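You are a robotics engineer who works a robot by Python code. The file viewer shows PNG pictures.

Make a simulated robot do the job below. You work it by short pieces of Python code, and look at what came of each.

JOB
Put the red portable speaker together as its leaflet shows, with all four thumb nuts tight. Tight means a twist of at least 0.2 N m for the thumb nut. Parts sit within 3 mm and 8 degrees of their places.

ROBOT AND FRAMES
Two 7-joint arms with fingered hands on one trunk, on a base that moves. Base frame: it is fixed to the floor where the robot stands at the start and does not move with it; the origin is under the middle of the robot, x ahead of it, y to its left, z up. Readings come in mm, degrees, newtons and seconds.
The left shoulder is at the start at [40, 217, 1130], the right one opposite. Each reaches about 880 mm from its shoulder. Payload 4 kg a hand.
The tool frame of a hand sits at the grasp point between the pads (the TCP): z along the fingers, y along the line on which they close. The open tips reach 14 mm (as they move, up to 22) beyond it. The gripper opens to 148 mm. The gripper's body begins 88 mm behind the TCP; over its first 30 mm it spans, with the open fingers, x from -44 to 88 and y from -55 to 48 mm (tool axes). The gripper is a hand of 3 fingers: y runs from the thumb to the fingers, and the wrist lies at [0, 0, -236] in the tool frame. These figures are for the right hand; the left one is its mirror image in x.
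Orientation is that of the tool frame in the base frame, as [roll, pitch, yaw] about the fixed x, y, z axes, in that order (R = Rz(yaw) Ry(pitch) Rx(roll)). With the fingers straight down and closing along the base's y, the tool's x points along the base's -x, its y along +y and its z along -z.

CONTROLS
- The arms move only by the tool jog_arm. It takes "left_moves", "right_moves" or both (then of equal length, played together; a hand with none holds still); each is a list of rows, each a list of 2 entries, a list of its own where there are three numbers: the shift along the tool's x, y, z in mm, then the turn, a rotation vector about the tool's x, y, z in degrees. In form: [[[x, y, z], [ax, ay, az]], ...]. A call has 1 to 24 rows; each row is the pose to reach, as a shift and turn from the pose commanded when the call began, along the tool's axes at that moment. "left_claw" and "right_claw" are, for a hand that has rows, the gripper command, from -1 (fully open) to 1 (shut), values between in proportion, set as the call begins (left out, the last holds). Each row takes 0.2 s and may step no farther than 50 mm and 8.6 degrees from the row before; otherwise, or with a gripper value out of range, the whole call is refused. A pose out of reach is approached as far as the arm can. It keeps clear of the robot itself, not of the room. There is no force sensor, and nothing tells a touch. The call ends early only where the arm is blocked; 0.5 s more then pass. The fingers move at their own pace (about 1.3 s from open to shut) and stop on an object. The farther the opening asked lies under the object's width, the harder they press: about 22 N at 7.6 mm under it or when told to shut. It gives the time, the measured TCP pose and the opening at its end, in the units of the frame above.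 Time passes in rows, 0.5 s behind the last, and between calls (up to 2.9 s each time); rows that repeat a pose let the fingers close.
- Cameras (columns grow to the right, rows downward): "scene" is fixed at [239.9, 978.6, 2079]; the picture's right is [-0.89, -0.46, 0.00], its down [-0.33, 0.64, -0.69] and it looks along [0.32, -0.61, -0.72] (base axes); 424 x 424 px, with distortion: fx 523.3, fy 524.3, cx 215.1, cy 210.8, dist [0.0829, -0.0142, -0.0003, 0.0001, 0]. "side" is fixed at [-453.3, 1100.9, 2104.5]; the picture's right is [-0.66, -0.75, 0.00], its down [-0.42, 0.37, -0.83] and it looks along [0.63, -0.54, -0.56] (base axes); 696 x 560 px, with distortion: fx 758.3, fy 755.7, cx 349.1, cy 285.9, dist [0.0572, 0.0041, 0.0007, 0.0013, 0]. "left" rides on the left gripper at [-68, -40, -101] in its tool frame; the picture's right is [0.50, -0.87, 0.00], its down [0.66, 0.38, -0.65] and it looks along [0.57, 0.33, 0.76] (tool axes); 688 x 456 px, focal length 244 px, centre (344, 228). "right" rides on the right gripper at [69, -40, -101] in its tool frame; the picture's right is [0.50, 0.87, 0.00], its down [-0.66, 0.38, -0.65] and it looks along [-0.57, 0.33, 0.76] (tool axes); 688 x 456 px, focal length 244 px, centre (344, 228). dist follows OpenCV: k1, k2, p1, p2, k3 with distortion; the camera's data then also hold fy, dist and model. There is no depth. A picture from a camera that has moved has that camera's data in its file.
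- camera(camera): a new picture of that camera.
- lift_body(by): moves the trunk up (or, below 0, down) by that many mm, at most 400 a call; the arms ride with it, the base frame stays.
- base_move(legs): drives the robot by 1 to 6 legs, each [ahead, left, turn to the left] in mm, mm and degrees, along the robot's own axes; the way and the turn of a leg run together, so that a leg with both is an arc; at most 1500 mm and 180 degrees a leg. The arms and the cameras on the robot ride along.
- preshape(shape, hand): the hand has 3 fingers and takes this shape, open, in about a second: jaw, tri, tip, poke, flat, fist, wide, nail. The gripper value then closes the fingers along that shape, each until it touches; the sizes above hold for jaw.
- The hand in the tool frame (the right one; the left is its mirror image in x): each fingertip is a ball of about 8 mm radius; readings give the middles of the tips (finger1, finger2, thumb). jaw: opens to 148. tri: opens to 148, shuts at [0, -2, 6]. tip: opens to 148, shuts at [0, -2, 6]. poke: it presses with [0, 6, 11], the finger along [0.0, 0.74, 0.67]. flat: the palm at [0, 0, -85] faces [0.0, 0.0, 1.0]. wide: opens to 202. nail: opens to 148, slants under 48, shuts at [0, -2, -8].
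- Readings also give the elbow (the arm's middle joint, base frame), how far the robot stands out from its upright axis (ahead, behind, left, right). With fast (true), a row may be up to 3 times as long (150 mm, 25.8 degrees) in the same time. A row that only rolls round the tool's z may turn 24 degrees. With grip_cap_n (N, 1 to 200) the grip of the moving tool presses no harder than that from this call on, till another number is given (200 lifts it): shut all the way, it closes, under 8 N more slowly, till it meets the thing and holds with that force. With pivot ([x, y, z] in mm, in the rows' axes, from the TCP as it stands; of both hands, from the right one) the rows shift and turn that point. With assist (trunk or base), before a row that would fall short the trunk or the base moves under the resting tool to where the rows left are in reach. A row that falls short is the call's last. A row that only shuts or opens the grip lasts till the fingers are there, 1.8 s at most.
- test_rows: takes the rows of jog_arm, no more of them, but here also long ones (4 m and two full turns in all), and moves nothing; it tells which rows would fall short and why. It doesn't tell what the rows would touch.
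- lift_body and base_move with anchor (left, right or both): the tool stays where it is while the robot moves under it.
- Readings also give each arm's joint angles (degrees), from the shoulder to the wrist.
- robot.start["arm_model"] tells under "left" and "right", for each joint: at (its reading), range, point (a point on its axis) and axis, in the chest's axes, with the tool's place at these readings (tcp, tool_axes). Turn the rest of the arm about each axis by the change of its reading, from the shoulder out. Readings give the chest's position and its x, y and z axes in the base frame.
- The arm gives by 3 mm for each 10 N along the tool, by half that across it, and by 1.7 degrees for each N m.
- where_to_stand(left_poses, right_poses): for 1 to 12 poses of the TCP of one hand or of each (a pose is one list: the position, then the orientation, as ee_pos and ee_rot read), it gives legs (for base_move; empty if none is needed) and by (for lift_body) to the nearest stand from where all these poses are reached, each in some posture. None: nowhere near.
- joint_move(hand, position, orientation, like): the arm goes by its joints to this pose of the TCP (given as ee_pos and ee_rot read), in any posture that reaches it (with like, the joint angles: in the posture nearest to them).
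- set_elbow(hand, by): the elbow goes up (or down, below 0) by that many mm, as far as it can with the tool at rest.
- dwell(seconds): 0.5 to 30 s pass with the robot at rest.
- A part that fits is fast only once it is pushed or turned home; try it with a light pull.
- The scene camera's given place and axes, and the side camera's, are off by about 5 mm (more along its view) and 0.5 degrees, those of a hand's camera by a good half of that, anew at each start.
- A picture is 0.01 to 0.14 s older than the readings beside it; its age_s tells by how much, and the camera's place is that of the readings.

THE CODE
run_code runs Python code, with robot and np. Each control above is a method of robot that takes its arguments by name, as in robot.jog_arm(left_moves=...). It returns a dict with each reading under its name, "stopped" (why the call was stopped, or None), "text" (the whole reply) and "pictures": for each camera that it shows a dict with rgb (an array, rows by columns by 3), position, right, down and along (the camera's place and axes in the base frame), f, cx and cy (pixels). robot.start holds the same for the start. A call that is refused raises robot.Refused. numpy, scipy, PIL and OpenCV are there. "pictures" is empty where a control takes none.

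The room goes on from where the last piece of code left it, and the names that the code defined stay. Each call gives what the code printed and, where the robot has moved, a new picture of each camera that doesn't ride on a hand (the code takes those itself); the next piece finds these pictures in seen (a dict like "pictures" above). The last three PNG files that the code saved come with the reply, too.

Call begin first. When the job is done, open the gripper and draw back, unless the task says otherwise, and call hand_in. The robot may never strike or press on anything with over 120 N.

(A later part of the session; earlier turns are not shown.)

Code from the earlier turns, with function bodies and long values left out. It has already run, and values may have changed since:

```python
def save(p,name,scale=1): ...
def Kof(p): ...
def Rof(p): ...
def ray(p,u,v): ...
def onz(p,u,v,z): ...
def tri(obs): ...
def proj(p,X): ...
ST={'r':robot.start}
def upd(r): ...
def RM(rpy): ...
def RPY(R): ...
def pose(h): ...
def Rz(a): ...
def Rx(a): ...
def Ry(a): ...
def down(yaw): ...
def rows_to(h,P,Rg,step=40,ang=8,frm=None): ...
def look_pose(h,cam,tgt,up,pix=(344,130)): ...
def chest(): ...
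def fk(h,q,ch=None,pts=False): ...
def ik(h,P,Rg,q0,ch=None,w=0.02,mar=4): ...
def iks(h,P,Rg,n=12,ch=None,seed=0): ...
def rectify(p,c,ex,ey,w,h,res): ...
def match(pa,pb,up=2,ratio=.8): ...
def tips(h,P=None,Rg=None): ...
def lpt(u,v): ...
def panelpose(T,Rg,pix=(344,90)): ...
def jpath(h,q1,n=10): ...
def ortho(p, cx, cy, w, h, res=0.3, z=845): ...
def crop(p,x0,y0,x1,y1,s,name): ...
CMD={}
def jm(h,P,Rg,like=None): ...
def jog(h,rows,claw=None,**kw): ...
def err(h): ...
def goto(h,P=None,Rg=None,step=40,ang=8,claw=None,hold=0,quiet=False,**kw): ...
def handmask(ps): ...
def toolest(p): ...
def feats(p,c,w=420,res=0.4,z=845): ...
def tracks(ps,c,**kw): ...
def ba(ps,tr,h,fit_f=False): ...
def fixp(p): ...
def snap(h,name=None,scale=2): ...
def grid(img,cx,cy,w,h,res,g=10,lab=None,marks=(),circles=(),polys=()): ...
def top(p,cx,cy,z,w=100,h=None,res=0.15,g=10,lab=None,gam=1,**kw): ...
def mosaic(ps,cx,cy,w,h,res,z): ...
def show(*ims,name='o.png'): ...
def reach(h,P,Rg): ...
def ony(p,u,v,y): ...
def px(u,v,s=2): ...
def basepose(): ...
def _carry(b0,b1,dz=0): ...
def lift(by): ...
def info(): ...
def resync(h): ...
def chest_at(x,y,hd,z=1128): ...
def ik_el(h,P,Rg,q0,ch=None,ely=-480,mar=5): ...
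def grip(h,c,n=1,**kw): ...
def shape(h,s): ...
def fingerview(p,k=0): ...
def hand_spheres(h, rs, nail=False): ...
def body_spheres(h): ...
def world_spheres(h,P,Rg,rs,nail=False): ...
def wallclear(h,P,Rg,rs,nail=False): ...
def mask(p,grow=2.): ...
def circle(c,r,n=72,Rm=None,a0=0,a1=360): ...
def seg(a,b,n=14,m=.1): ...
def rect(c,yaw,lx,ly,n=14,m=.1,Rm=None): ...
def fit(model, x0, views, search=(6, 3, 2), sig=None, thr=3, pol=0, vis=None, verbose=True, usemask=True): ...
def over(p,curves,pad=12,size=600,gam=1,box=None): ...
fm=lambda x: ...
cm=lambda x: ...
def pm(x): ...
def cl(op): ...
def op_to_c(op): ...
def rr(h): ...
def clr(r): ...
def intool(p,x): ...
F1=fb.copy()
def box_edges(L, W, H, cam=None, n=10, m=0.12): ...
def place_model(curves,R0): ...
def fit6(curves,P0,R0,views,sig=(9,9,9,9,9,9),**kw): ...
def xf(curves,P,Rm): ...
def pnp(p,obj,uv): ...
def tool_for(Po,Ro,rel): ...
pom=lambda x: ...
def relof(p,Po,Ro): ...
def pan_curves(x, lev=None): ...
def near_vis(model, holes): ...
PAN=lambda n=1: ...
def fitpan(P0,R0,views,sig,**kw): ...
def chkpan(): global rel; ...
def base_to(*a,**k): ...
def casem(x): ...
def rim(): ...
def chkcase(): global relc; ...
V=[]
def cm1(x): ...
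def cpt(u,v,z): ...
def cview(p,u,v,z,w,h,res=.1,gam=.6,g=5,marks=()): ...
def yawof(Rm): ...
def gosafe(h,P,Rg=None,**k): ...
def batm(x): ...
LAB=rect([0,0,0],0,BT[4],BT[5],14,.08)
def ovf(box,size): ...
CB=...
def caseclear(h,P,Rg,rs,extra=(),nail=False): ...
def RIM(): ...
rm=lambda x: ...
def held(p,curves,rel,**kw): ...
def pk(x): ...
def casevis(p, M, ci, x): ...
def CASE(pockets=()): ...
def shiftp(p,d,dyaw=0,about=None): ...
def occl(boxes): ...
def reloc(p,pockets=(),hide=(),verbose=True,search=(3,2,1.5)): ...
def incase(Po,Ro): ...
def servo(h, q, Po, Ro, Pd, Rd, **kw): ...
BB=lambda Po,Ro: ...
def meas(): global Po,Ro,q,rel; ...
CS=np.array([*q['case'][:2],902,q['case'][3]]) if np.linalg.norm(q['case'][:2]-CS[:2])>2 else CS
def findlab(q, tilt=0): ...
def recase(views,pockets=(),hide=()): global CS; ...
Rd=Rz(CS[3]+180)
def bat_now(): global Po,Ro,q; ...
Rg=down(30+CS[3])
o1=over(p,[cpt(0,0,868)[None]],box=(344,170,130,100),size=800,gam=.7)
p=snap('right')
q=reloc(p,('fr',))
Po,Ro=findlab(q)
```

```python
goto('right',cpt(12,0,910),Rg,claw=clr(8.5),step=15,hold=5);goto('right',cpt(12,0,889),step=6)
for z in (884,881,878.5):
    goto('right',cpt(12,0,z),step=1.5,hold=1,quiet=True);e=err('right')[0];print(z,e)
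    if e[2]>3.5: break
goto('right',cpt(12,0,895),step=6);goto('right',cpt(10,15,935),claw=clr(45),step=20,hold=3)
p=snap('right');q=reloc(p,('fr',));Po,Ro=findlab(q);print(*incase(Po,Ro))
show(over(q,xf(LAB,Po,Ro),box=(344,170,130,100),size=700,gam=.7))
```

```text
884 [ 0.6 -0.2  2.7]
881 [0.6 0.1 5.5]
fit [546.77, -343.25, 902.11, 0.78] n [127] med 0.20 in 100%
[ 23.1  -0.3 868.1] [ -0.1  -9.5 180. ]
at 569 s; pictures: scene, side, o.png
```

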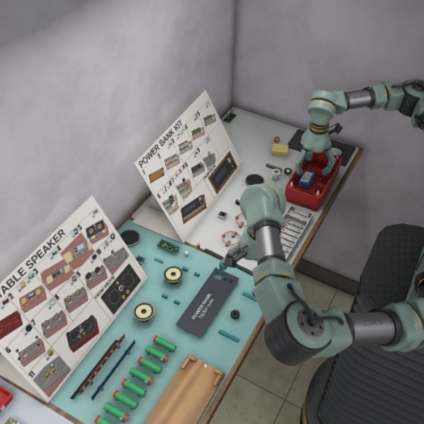

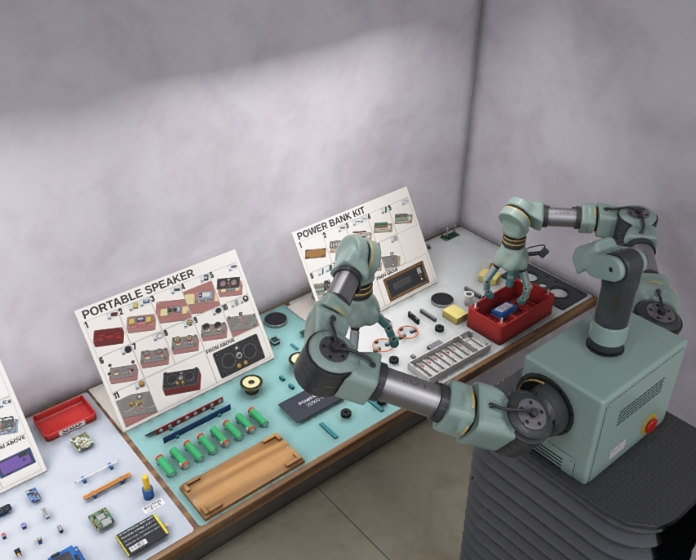

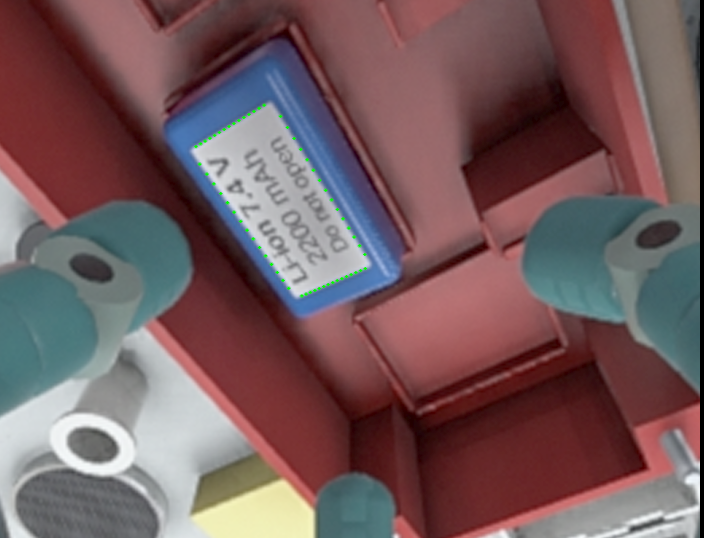

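```python
goto('right',cpt(11,0,910),Rg,claw=clr(8.5),step=15,hold=5);goto('right',cpt(11,0,889),step=6)
goto('right',cpt(11,0,882),step=1.5,hold=1,quiet=True);print(err('right')[0])
for u_,v_ in ((12.5,0),(14,0),(15.5,0),(14,1),(14,-1)):
    goto('right',cpt(u_,v_,882),step=1.,hold=1,quiet=True);e=err('right')[0];print(u_,e)
    if e[2]<1.5: break
goto('right',cpt(13,0,895),step=6);goto('right',cpt(10,15,935),claw=clr(45),step=20,hold=3)
p=snap('right');q=reloc(p,('fr',));Po,Ro=findlab(q);print(*incase(Po,Ro))
show(over(q,xf(LAB,Po,Ro),box=(344,170,130,100),size=700,gam=.7))
```

```text
[0.6 0.7 3.5]
12.5 [ 0.2 -0.3  4.3]
14 [0.1 0.4 4.3]
15.5 [-1.   0.5  4.4]
14 [ 0.4 -0.3  4.4]
14 [0.3 1.2 4.4]
fit [547.17, -343.45, 901.97, 0.78] n [131] med 0.22 in 98%
[ 23.1  -0.2 868.2] [ -0.1  -8.9 179.9]
at 581 s; pictures: scene, side, o.png
```

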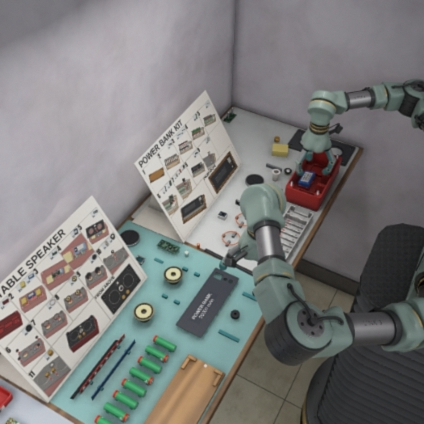

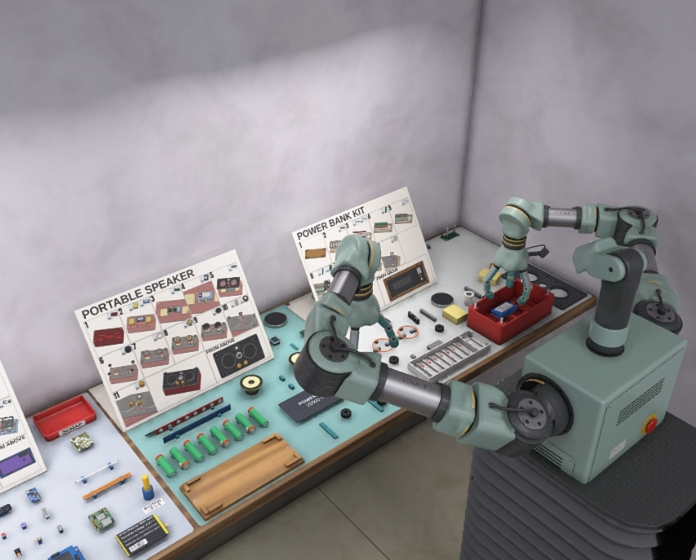

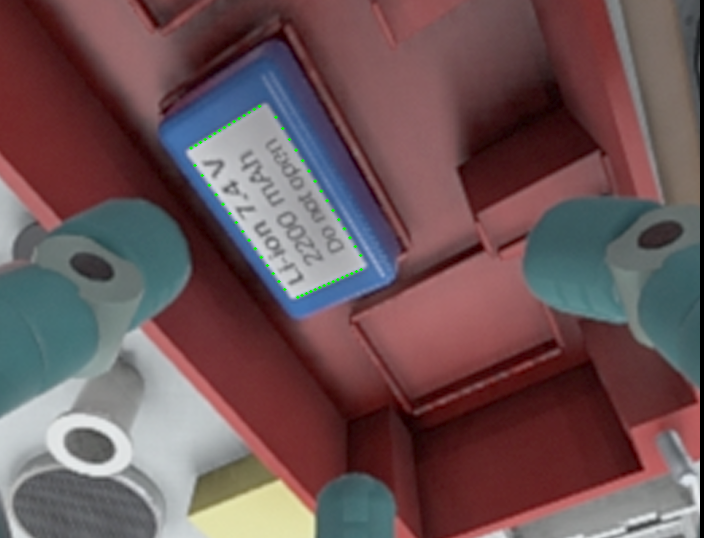

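```python
goto('right',cpt(1,0,910),Rg,claw=clr(14),step=15,hold=5);goto('right',cpt(1,0,890),step=6)
goto('right',cpt(1,0,883.5),step=1.5,hold=1,quiet=True);print(err('right')[0])
for u_,z in ((-1,883.5),(-3,883),(-4.5,882)):
    goto('right',cpt(u_,0,z),step=1.,hold=1,quiet=True);e=err('right')[0];print(u_,e)
    if e[2]<.7: break
goto('right',cpt(-3,0,897),step=6);goto('right',cpt(10,15,935),claw=clr(45),step=20,hold=3)
p=snap('right');q=reloc(p,('fr',));Po,Ro=findlab(q);print(*incase(Po,Ro))
show(over(q,xf(LAB,Po,Ro),box=(344,170,130,100),size=700,gam=.7))
```

```text
[-0.4  0.6  2.8]
-1 [1.4 0.4 1.5]
-3 [ 0.7 -0.4  0.5]
fit [547.1, -342.1, 901.37, 0.79] n [130] med 0.23 in 98%
[ 22.6  -0.3 868.1] [ -0.5  -7.2 179.9]
at 589 s; pictures: scene, side, o.png
```

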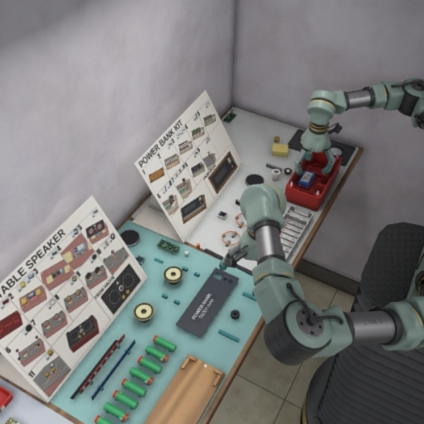

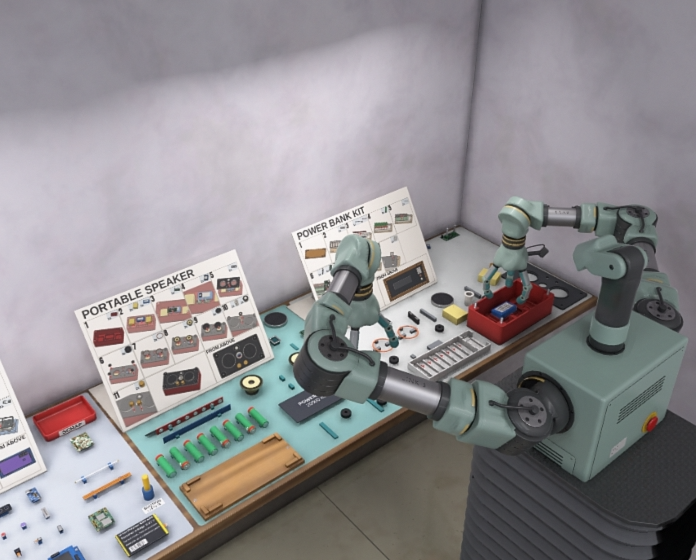

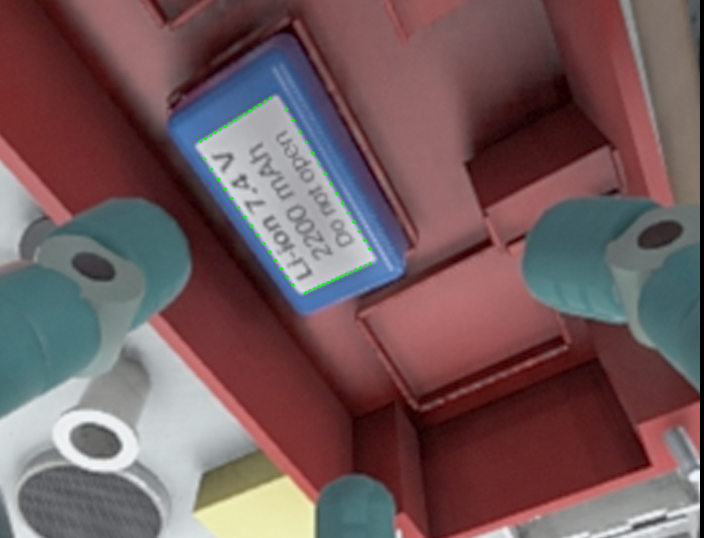

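```python
def lookbat():
    global Po,Ro,q
    goto('right',CMD['right'][0]+[0,0,14],step=6);goto('right',cpt(10,15,935),claw=clr(45),step=20,hold=3)
    p=snap('right');q=reloc(p,('fr',),verbose=False);Po,Ro=findlab(q);print('BAT',*incase(Po,Ro),q['case'])
goto('right',cpt(6,0,910),Rg,claw=clr(14),step=15,hold=5);goto('right',cpt(6,0,890),step=6)
goto('right',cpt(6,0,882),step=1.5,hold=1,quiet=True);print(err('right')[0])
for u_,z in ((4,882),(2,881.5),(0.5,881),(1,879),(2,877.5)):
    goto('right',cpt(u_,0,z),step=1.,hold=1,quiet=True);e=err('right')[0];print(u_,z,e)
    if e[2]>7: break
lookbat()
```

```text
[ 0.8 -0.4  2.4]
4 882 [-0.2  0.4  2. ]
2 881.5 [ 0.9 -0.   1.8]
0.5 881 [1.9 0.4 1.3]
1 879 [0.5 1.  3.2]
2 877.5 [-0.4  0.7  2.3]
BAT [ 19.4   0.3 863.7] [  -2.5    4.1 -180. ] [ 546.3 -343.1  902.1    0.8]
at 602 s; pictures: scene, side
```

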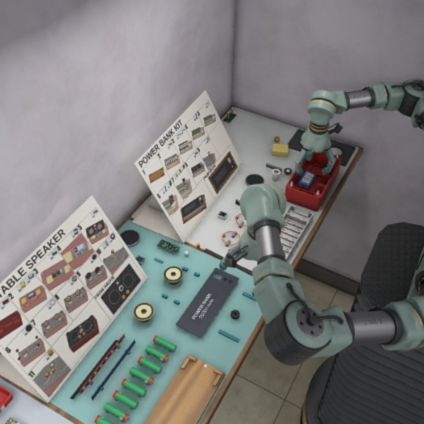

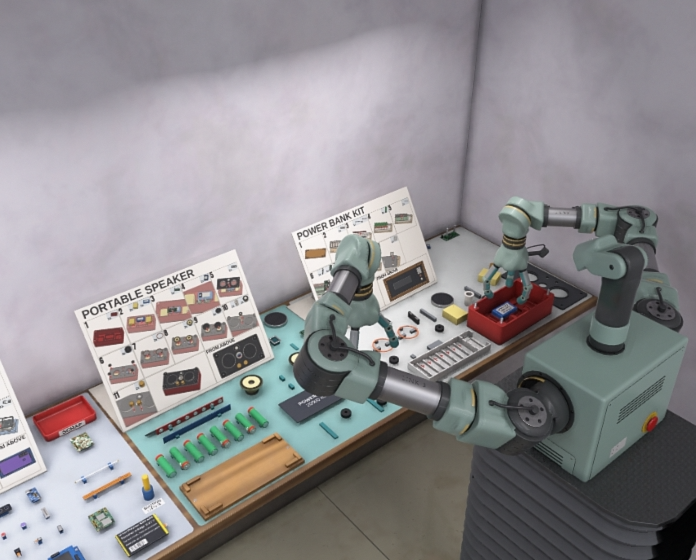

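```python
goto('right',cpt(20,0,905),Rg,claw=clr(11),step=15,hold=5);goto('right',cpt(20,0,884),step=6);goto('right',cpt(20,0,876),step=1.5,hold=1,quiet=True);print(err('right')[0])
goto('right',cpt(20,0,895),step=6)
Q=[]
for P,yw in ((cpt(10,15,930),30),(cpt(-10,0,930),140),(cpt(15,-15,930),230)):
    gosafe('right',P,down(yw),claw=clr(60),hold=2);Q.append(reloc(snap('right'),('fl','fr'),[BB(cpt(20,0,864),Rd)]))
Po,Ro=fit6(LAB,cpt(20,0,863.7),Rd,Q,search=(3,2),pol=-1);print(*incase(Po,Ro))
show(*[over(q,xf(LAB,Po,Ro),pad=30,size=600,gam=.7) for q in Q])
```

```text
[0.7 0.1 2.5]
fit [546.84, -343.57, 901.06, 0.75] n [216] med 0.21 in 100%
fit [546.86, -343.55, 902.39, 0.78] n [246] med 0.20 in 100%
fit [546.43, -343.58, 902.35, 0.85] n [234] med 0.18 in 100%
fit [566.7, -343.88, 863.69, 0.93, 0.5, 0.03] n [56, 56, 56] med 0.11 in 100%
[ 20.3  -0.4 863.7] [  -0.9   -0.5 -180. ]
at 615 s; pictures: scene, side, o.png
```

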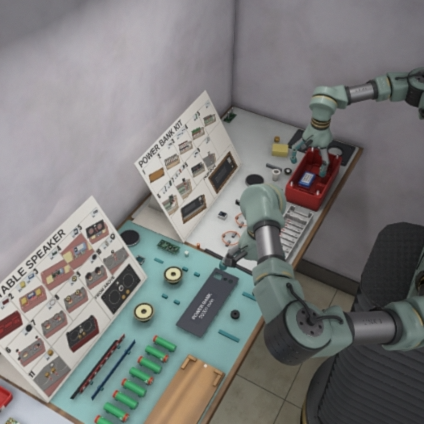

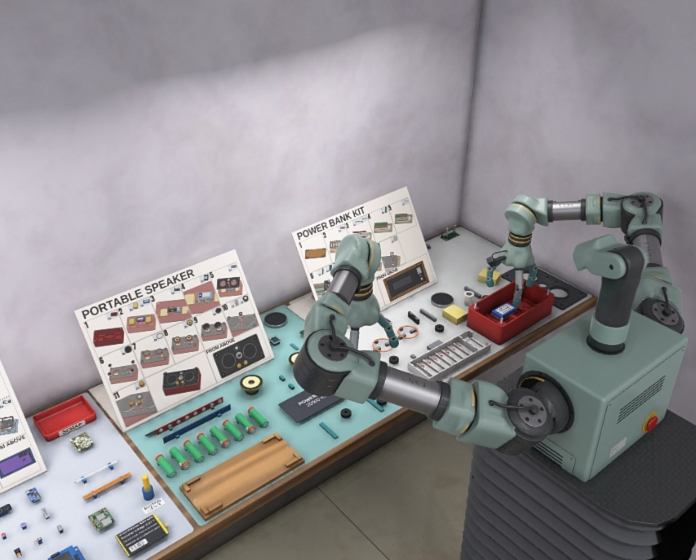

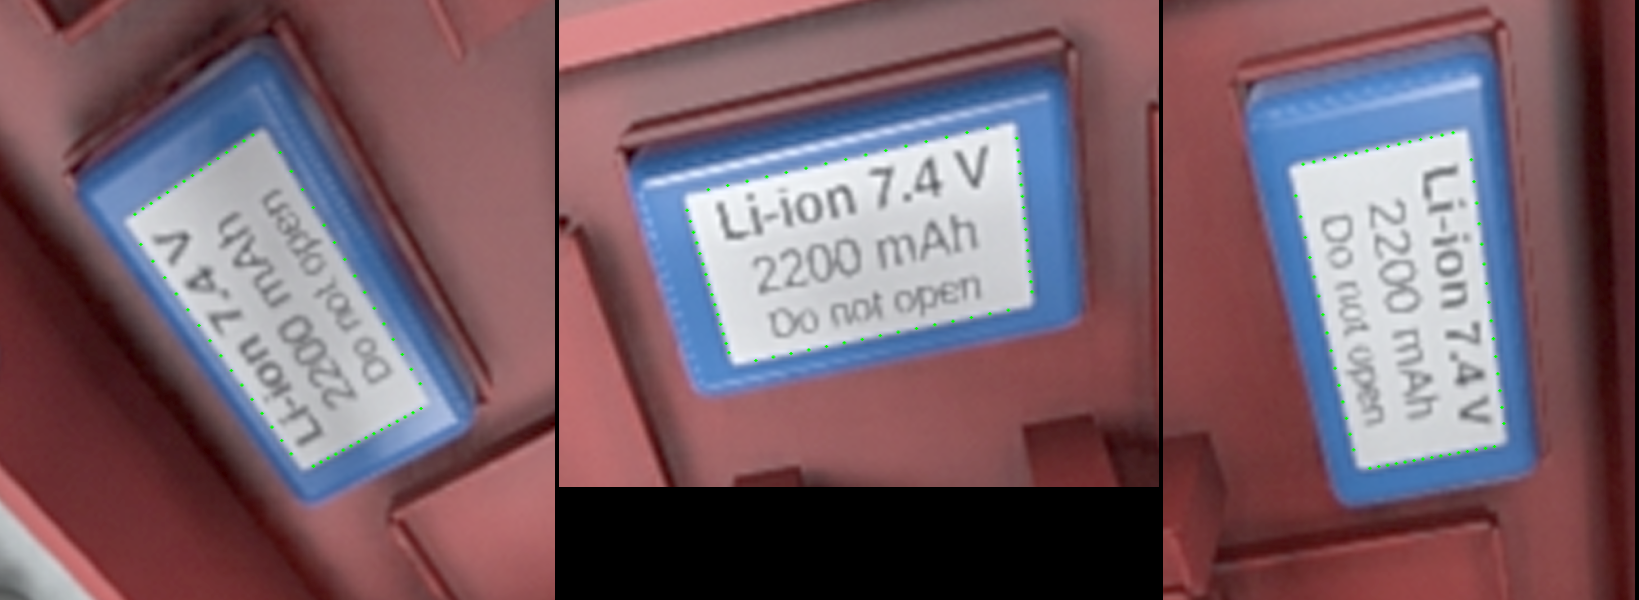

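```python
BATBOX=(1,39.5,-34,34,846,863.7,'bat');CB.append(BATBOX)
gosafe('right',[560,-380,970],down(60));base_to(120,-10,0)
Rg=down(60+F1[3]);P=np.array([F1[0],F1[1],868.])+Rz(F1[3])@[0,24,0]
gosafe('right',P+[0,0,45],Rg,claw=clr(48),hold=2);p=snap('right')
FT=rect([0,0,0],0,55.3,43.5,14,.1)
F1[:4]=fit(lambda x:xf(FT,x[:3],Rz(x[3])),[*F1[:2],865.8,F1[3]],[p],sig=[9,9,.01,9],search=(5,3,2))
Rg=down(60+F1[3]);P=np.array([F1[0],F1[1],868.])+Rz(F1[3])@[0,24,0]
goto('right',P+[0,0,15],Rg,step=15);goto('right',P,step=5)
r=grip('right',cl(52),5,grip_cap_n=5);print(r['right_opening'],r['right_fingertips'])
goto('right',P+[0,0,15],step=5,hold=1);p=snap('right')
Po=np.array([F1[0],F1[1],880.8])+Rz(F1[3])@[0,4,0];Ro=Rz(F1[3])
E=box_edges(55.3,43.5,24,Ro.T@(p['position']-Po));Po,Ro=fit6(E,Po,Ro,[p],search=(10,6,3,2));rel=relof(p,Po,Ro);print(Po,RPY(Ro),rel[0])
show(over(p,xf(E,Po,Ro),box=(344,170,150,130),size=900))
```

```text
base [112.8  -5.2   0.1] out [580.0, 276.0, 542.0, 584.0] err [ 5.  -3.3  0.8] [ 7.2 -2.5  0. ]
fit [705.89, -452.66, 865.8, 14.58] n [29] med 0.39 in 62%
59.4 [[32.4, 21.2, 5.8], [-27.5, 15.3, 4.6], [-0.1, -38.2, 5.9]]
fit [705.47, -451.79, 878.55, -0.48, -0.3, 5.56] n [47] med 0.19 in 100%
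[ 705.5 -451.8  878.6] [-0.5 -0.1 20.1] [ 19.9 -11.2   3.4]
at 631 s; pictures: scene, side, o.png
```

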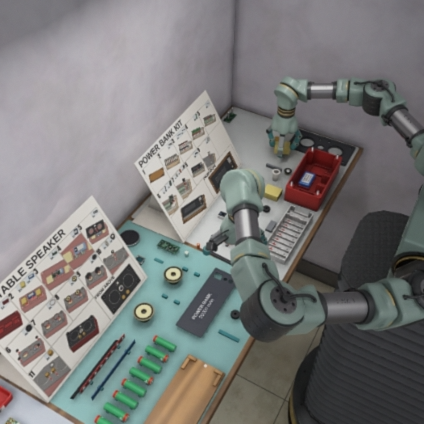

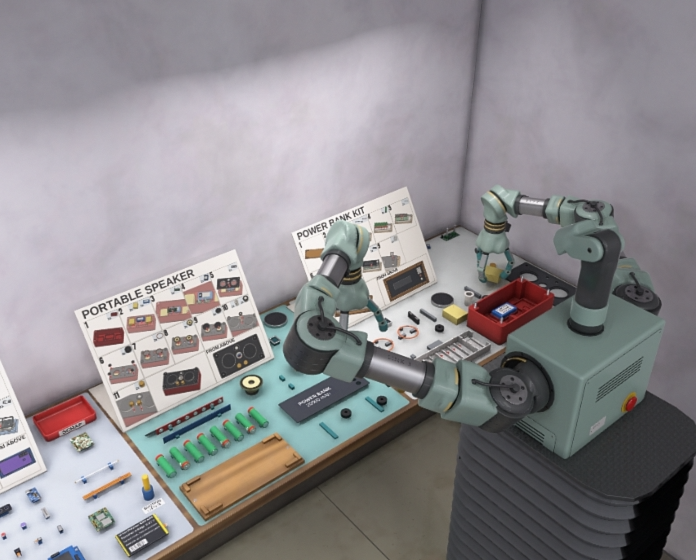

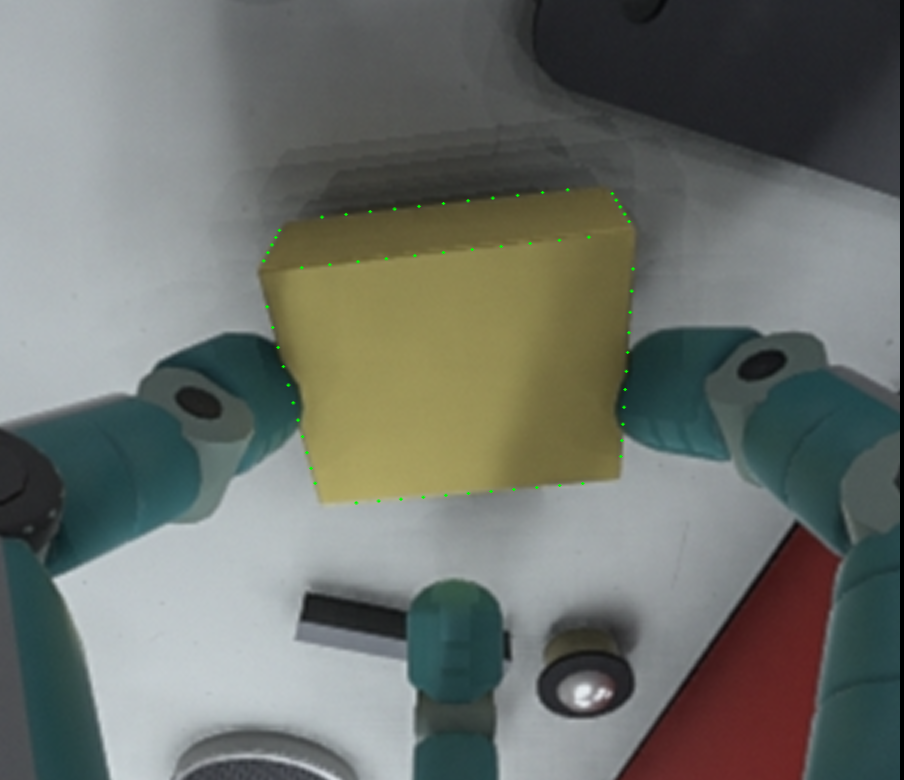

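```python
def heldbox(p,rel,dims,**kw):
    P,Rt=p['T'];Po,Ro=P+Rt@rel[0],Rt@rel[1];E=box_edges(*dims,Ro.T@(p['position']-Po))
    Po,Ro=fit6(E,Po,Ro,[p],**kw);return Po,Ro,relof(p,Po,Ro),E
FD=(55.3,43.5,24)
Rd=Rz(CS[3]);P,Rg=tool_for(cpt(0,-72.5,872),Rd,rel);print(P,RPY(Rg))
for r_ in ([38.7,31.5,38.2],44): print(caseclear('right',P,Rg,r_))
goto('right',CMD['right'][0]+[0,0,75],step=15)
gosafe('right',[640,-400,958],down(58),step=25);base_to(50,20,-3)
gosafe('right',P+[0,0,70],Rg,step=25);p=snap('right');Po,Ro,rel,E=heldbox(p,rel,FD,search=(4,2));print(rel[0])
FB=lambda Po,Ro:(Po,Ro,(-29,-23,-25),(29,23,1))
q=reloc(p,('fr',),[FB(Po,Ro)]);show(over(q,xf(E,*heldbox(q,rel,FD)[:2])+xf(CASE(('fr',)),CS[:3],Rz(CS[3])),box=(344,170,300,170),size=1200,gam=.8))
```

```text
[ 549.5 -393.6  875.7] [ 179.2    0.4 -125. ]
{'wall_u': 1.5, 'wall_v': 20.0, 'ped': 19.8, 'post': 2.3, 'stud': 2.6, 'floor': 15.2, 'bat': -1.6}
{'wall_u': -0.8, 'wall_v': 18.4, 'ped': 23.9, 'post': 0.3, 'stud': 2.4, 'floor': 15.1, 'bat': -1.5}
base [53.4 19.3 -3. ] out [598.0, 276.0, 542.0, 572.0] err [-0.4  4.3 -2.2] [ 1.3  2.6 -1.8]
fit [547.86, -416.51, 942.84, -0.15, -0.29, 0.0] n [47] med 0.16 in 94%
[ 20.1 -11.3   3. ]
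fit [546.48, -342.94, 901.92, 0.78] n [140] med 0.14 in 97%
fit [547.66, -417.35, 942.91, -0.01, 0.02, -0.0] n [47] med 0.16 in 94%
at 638 s; pictures: scene, side, o.png
```

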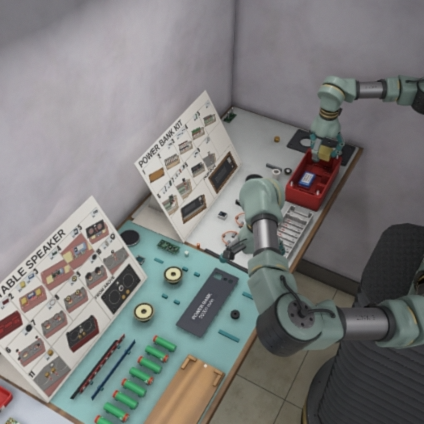

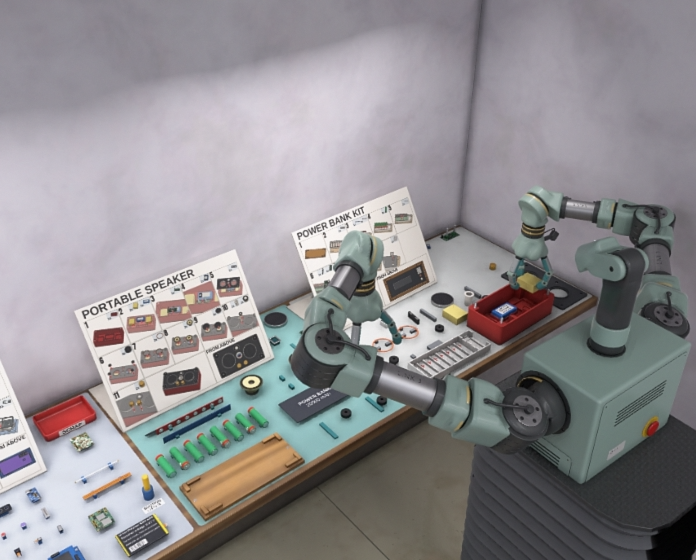

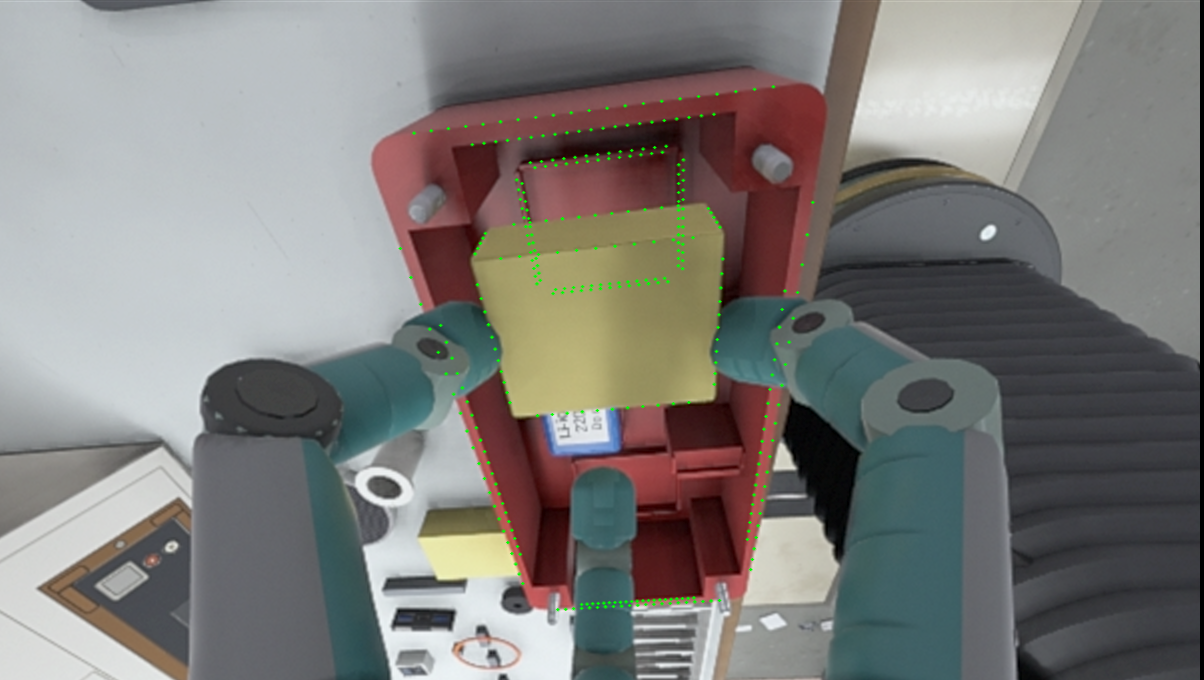

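```python
def fmeas(pk):
    global Po,Ro,rel,q,E
    p=snap('right');Po,Ro,rel,E=heldbox(p,rel,FD,search=(4,2),verbose=False)
    q=reloc(p,(pk,),[FB(Po,Ro)],verbose=False);Po,Ro,rel,E=heldbox(q,rel,FD,search=(3,2),verbose=False)
    print(np.round(incase(Po,Ro)[0],2).tolist(),incase(Po,Ro)[1],'bottom',incase(Po+Ro@[0,0,-24],Ro)[0],'rel',rel[0],'case',q['case'][:3])
fmeas('fr')
for z in (905,880,878):
    servo('right',q,Po,Ro,cpt(0,-72.5,z),Rd,step=8,hold=1);fmeas('fr')
show(over(q,xf(E,Po,Ro)+xf(CASE(('fr',)),CS[:3],Rz(CS[3])),box=(344,170,170,130),size=1100,gam=.8))
```

```text
[0.4, -73.57, 942.92] [-0.4 -0.6 -0.2] bottom [  0.6 -73.7 918.9] rel [ 20.  -11.3   3. ] case [ 546.5 -342.9  901.9]
[-0.81, -72.36, 904.22] [1.3 1.3 0.4] bottom [ -1.4 -71.8 880.2] rel [ 20.3 -11.5   3.4] case [ 546.6 -343.   902.1]
[1.17, -71.89, 880.89] [-0.4 -0.3  0.4] bottom [  1.3 -72.1 856.9] rel [ 20.2 -11.7   3. ] case [ 546.4 -343.8  902. ]
[1.33, -71.89, 877.34] [ 0.1 -0.1  0.3] bottom [  1.4 -71.8 853.3] rel [ 20.2 -11.9   3.3] case [ 545.4 -344.   902.2]
at 642 s; pictures: scene, side, o.png
```

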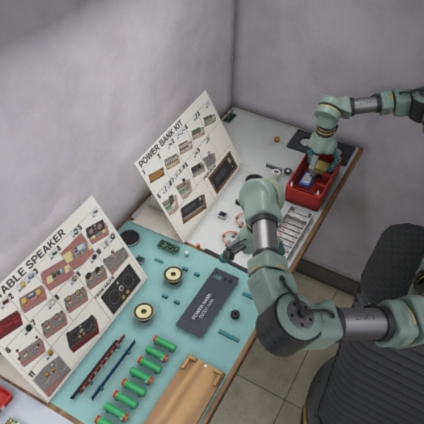

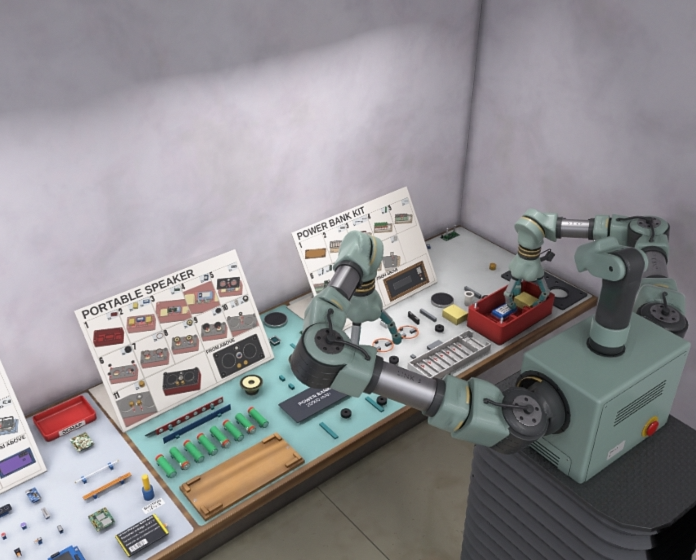

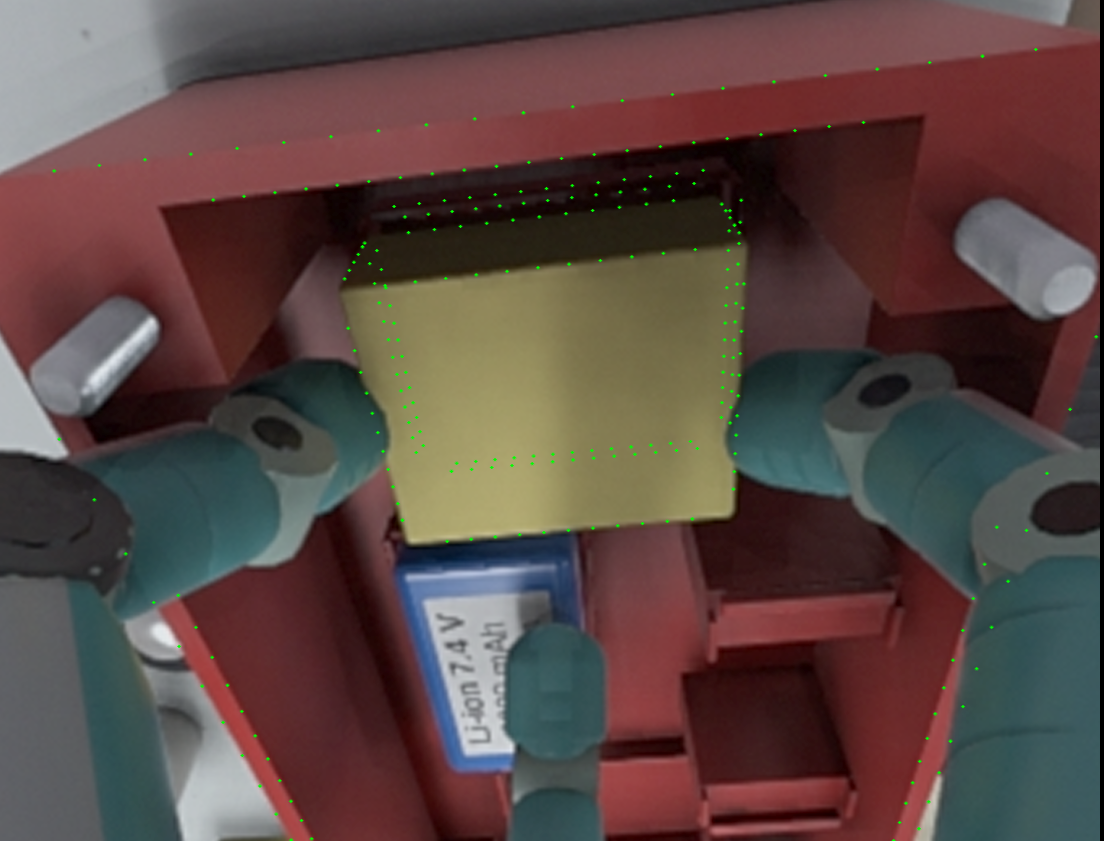

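```python
def posts(a,b):
    out=[]
    for s in(1,-1):
        for t in(1,-1): out+=[seg([s*a,t*b,0],[s*a,t*111,0],6,.12),seg([s*a,t*b,0],[s*56,t*b,0],6,.12)]
    return out
QV=[reloc(p_,(),verbose=False) for p_ in V]
xp=fit(lambda x:xf(posts(*x),CS[:3],Rz(CS[3])),[37.5,92],QV,search=(3,2))
def studs(x): return [circle([s*45,t*100,x[0]],x[1],12) for s in(1,-1) for t in(1,-1)]
xs=fit(lambda x:xf(studs(x),CS[:3],Rz(CS[3])),[15,2.7],QV+[q],search=(3,2))
_RIM=RIM
def RIM(): return _RIM()+posts(*xp)
def reloc(p,pockets=(),hide=(),verbose=True,search=(3,2,1.5)):
    cur=CASE(pockets);o=occl(hide)
    x=fit(lambda x:xf(cur,x[:3],Rz(x[3])),CS,[p],sig=[4,4,2,1],search=search,pol=[0]*16+([1]*4+[-1]*4)*len(pockets),vis=lambda *a:casevis(*a)&o(*a),verbose=verbose)
    q=shiftp(p,CS[:3]-x[:3],CS[3]-x[3],x[:3]);q['case']=x;return q
def recase(views,pockets=(),hide=()):
    global CS
    cur=CASE(pockets);o=occl(hide)
    x=fit(lambda x:xf(cur,x[:3],Rz(x[3])),CS,views,sig=[9,9,2,3],search=(5,3,2,1.5),pol=[0]*16+([1]*4+[-1]*4)*len(pockets),vis=lambda *a:casevis(*a)&o(*a))
    CS=np.array([x[0],x[1],902,x[3]])
fmeas('fr')
servo('right',q,Po,Ro,cpt(0,-72.5,877),Rd,step=8,hold=1);fmeas('fr')
servo('right',q,Po,Ro,cpt(0,-72.5,873.5),Rd,step=1.5,hold=1);fmeas('fr');print(err('right')[0])
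```

```text
fit [37.05, 92.26] n [8, 24, 48, 9, 24] med 0.15 in 100%
fit [16.42, 2.59] n [0, 13, 32, 0, 22, 14] med 0.53 in 65%
[1.3, -71.89, 877.37] [ 0.1 -0.1  0.3] bottom [  1.3 -71.8 853.4] rel [ 20.2 -11.9   3.3] case [ 545.4 -344.   902.2]
[0.95, -73.06, 877.35] [-0.3  0.1  0.2] bottom [  0.9 -73.2 853.3] rel [ 20.1 -11.9   3.3] case [ 545.  -343.6  901.7]
goto err [2.5 0.4 3. ] [-0.1  0.3  0.1]
[1.29, -72.65, 876.26] [-0.6 -0.2  0.3] bottom [  1.4 -72.9 852.3] rel [ 20.4 -12.2   2.9] case [ 546.3 -343.8  902.3]
[2.5 0.4 3. ]
at 643 s; pictures: scene, side
```

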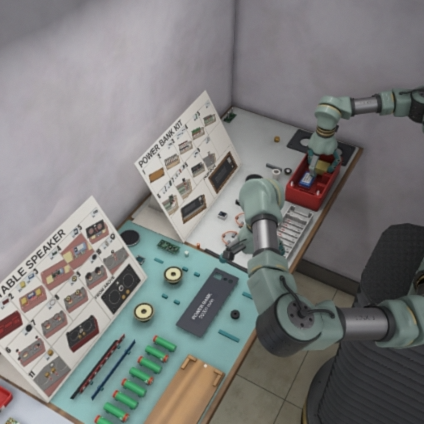

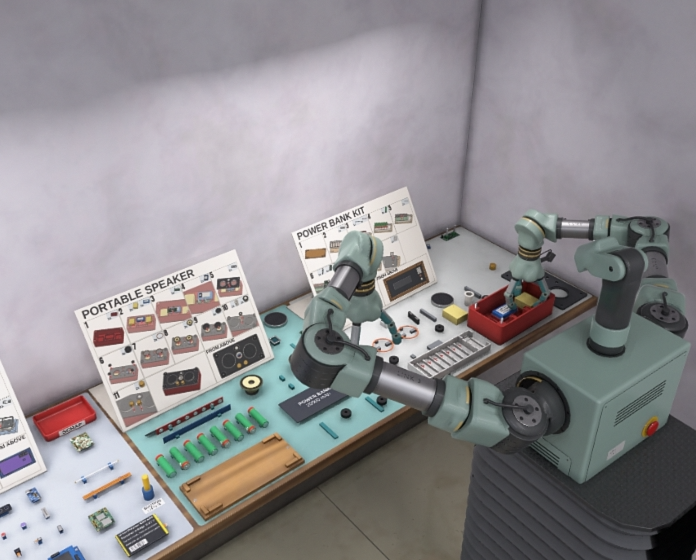

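```python
goto('right',CMD['right'][0]+[2.5,0,7],step=3,hold=1);fmeas('fr');print(err('right')[0])
Rt_=Rd@Ry(3)
servo('right',q,Po,Ro,cpt(1.3,-72.5,878.5),Rt_,step=3,hold=1);fmeas('fr');print(err('right')[0])
servo('right',q,Po,Ro,cpt(1.2,-72.5,874.5),Rt_,step=1.5,hold=1);fmeas('fr');print(err('right')[0],ST['r']['right_fingertips'])
show(over(q,xf(E,Po,Ro),box=(344,200,230,130),size=1300,gam=.6))
```

```text
[1.31, -73.04, 878.29] [-0.  -0.3 -0.4] bottom [  1.4 -73.1 854.3] rel [ 20.  -11.7   3.4] case [ 545.4 -343.4  902.9]
[-0.8 -0.1 -0.8]
[2.39, -71.99, 879.29] [-0.1  2.4 -0.1] bottom [  1.4 -72.  855.3] rel [ 20.1 -11.5   3.5] case [ 544.7 -343.5  903. ]
[0.2 0.3 0.2]
[-1.73, -72.11, 873.3] [ 0.1  2.2 -0.3] bottom [ -2.7 -72.  849.3] rel [ 20.1 -11.1   3.7] case [ 546.5 -344.2  904.7]
[-0.6 -0.6  2.3] [[33.9, 20.2, 6.4], [-25.8, 14.0, 4.1], [0.0, -38.2, 5.6]]
at 646 s; pictures: scene, side, o.png
```

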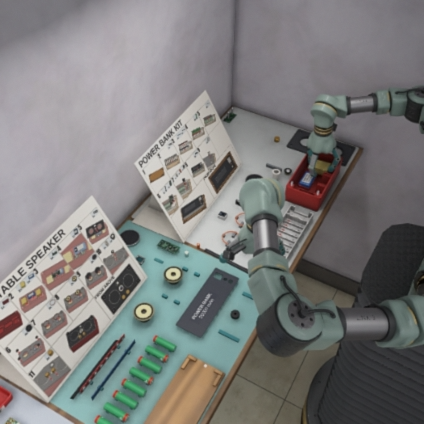

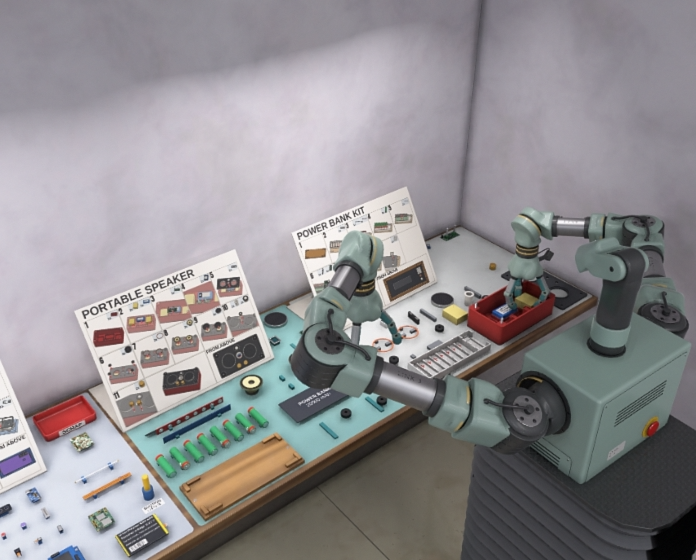

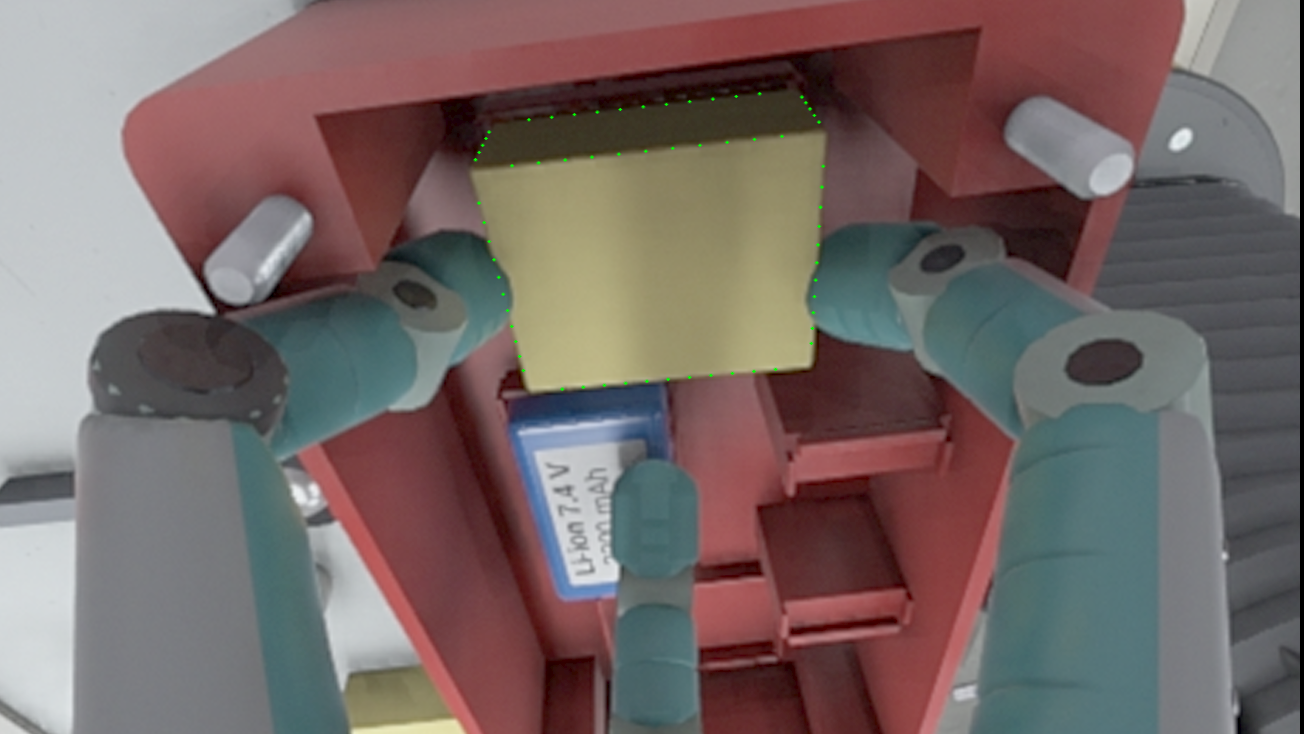

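```python
goto('right',CMD['right'][0]+[0,0,3.5],step=2,hold=1);fmeas('fr');print(err('right')[0])
o1=over(q,xf(E,Po,Ro)+xf(CASE(('fr',)),CS[:3],Rz(CS[3])),box=(344,170,200,120),size=1200,gam=.6);show(o1)
```

```text
[0.22, -72.69, 878.26] [ 0.2  2.1 -0.3] bottom [ -0.7 -72.6 854.3] rel [ 20.2 -11.1   3.6] case [ 544.7 -343.4  902.4]
[-1.  -0.3  0.5]
at 647 s; pictures: scene, side, o.png
```

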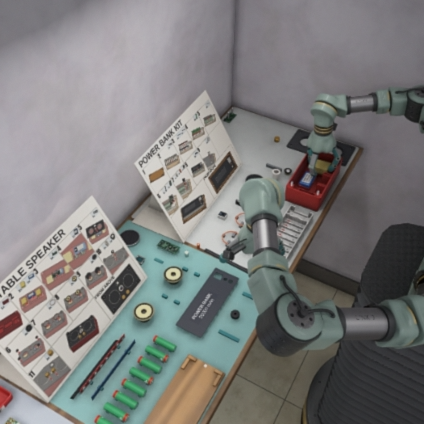

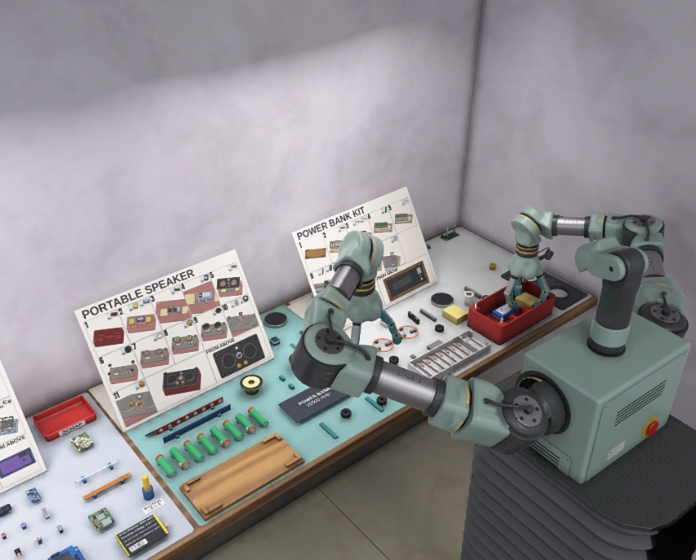

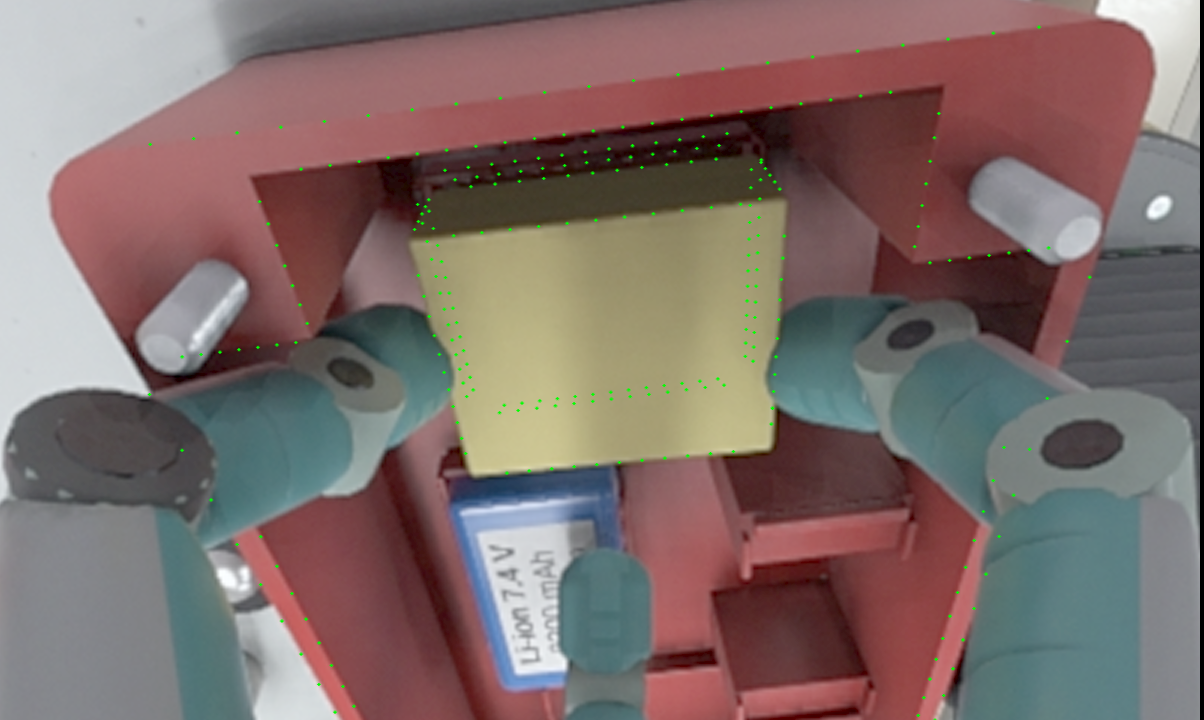

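```python
goto('right',CMD['right'][0]+[0.5,0,-1.5],step=2,hold=1)
r=grip('right',clr(43),3);print(r['right_opening'],rr('right'))
goto('right',CMD['right'][0]+[0,0,12],step=4);print(rr('right'))
goto('right',cpt(0,-40,930),down(60),claw=clr(55),step=15,hold=2);p=snap('right');recase([p],('fr',),[FB(cpt(0,-72.5,872),Rd)]);Rd=Rz(CS[3])
def lookfoam(v,views):
    Qs=[reloc(p,(),verbose=False) for p in views]
    Po,Ro=fit6(FT,cpt(0,v,872),Rd,Qs,search=(6,3,2));print('FOAM',*incase(Po,Ro));return Po,Ro,Qs
gosafe('right',cpt(0,-80,930),down(160));p2=snap('right')
Po,Ro,Qs=lookfoam(-72.5,[p,p2]);show(*[over(q,xf(FT,Po,Ro),pad=30,size=700,gam=.7) for q in Qs])
```

```text
67.0 (array([41.3, 35.4, 42.6]), array([5.4, 4. , 5.4]))
(array([47. , 39.7, 46.3]), array([4.8, 5.2, 5.9]))
fit [545.26, -345.0, 902.15, 0.35] n [181] med 0.14 in 95%
fit [546.14, -417.53, 868.07, 0.06, 1.07, 0.46] n [56, 56] med 0.16 in 100%
FOAM [  0.4 -72.5 868.1] [0.1 1.1 0.5]
at 656 s; pictures: scene, side, o.png
```

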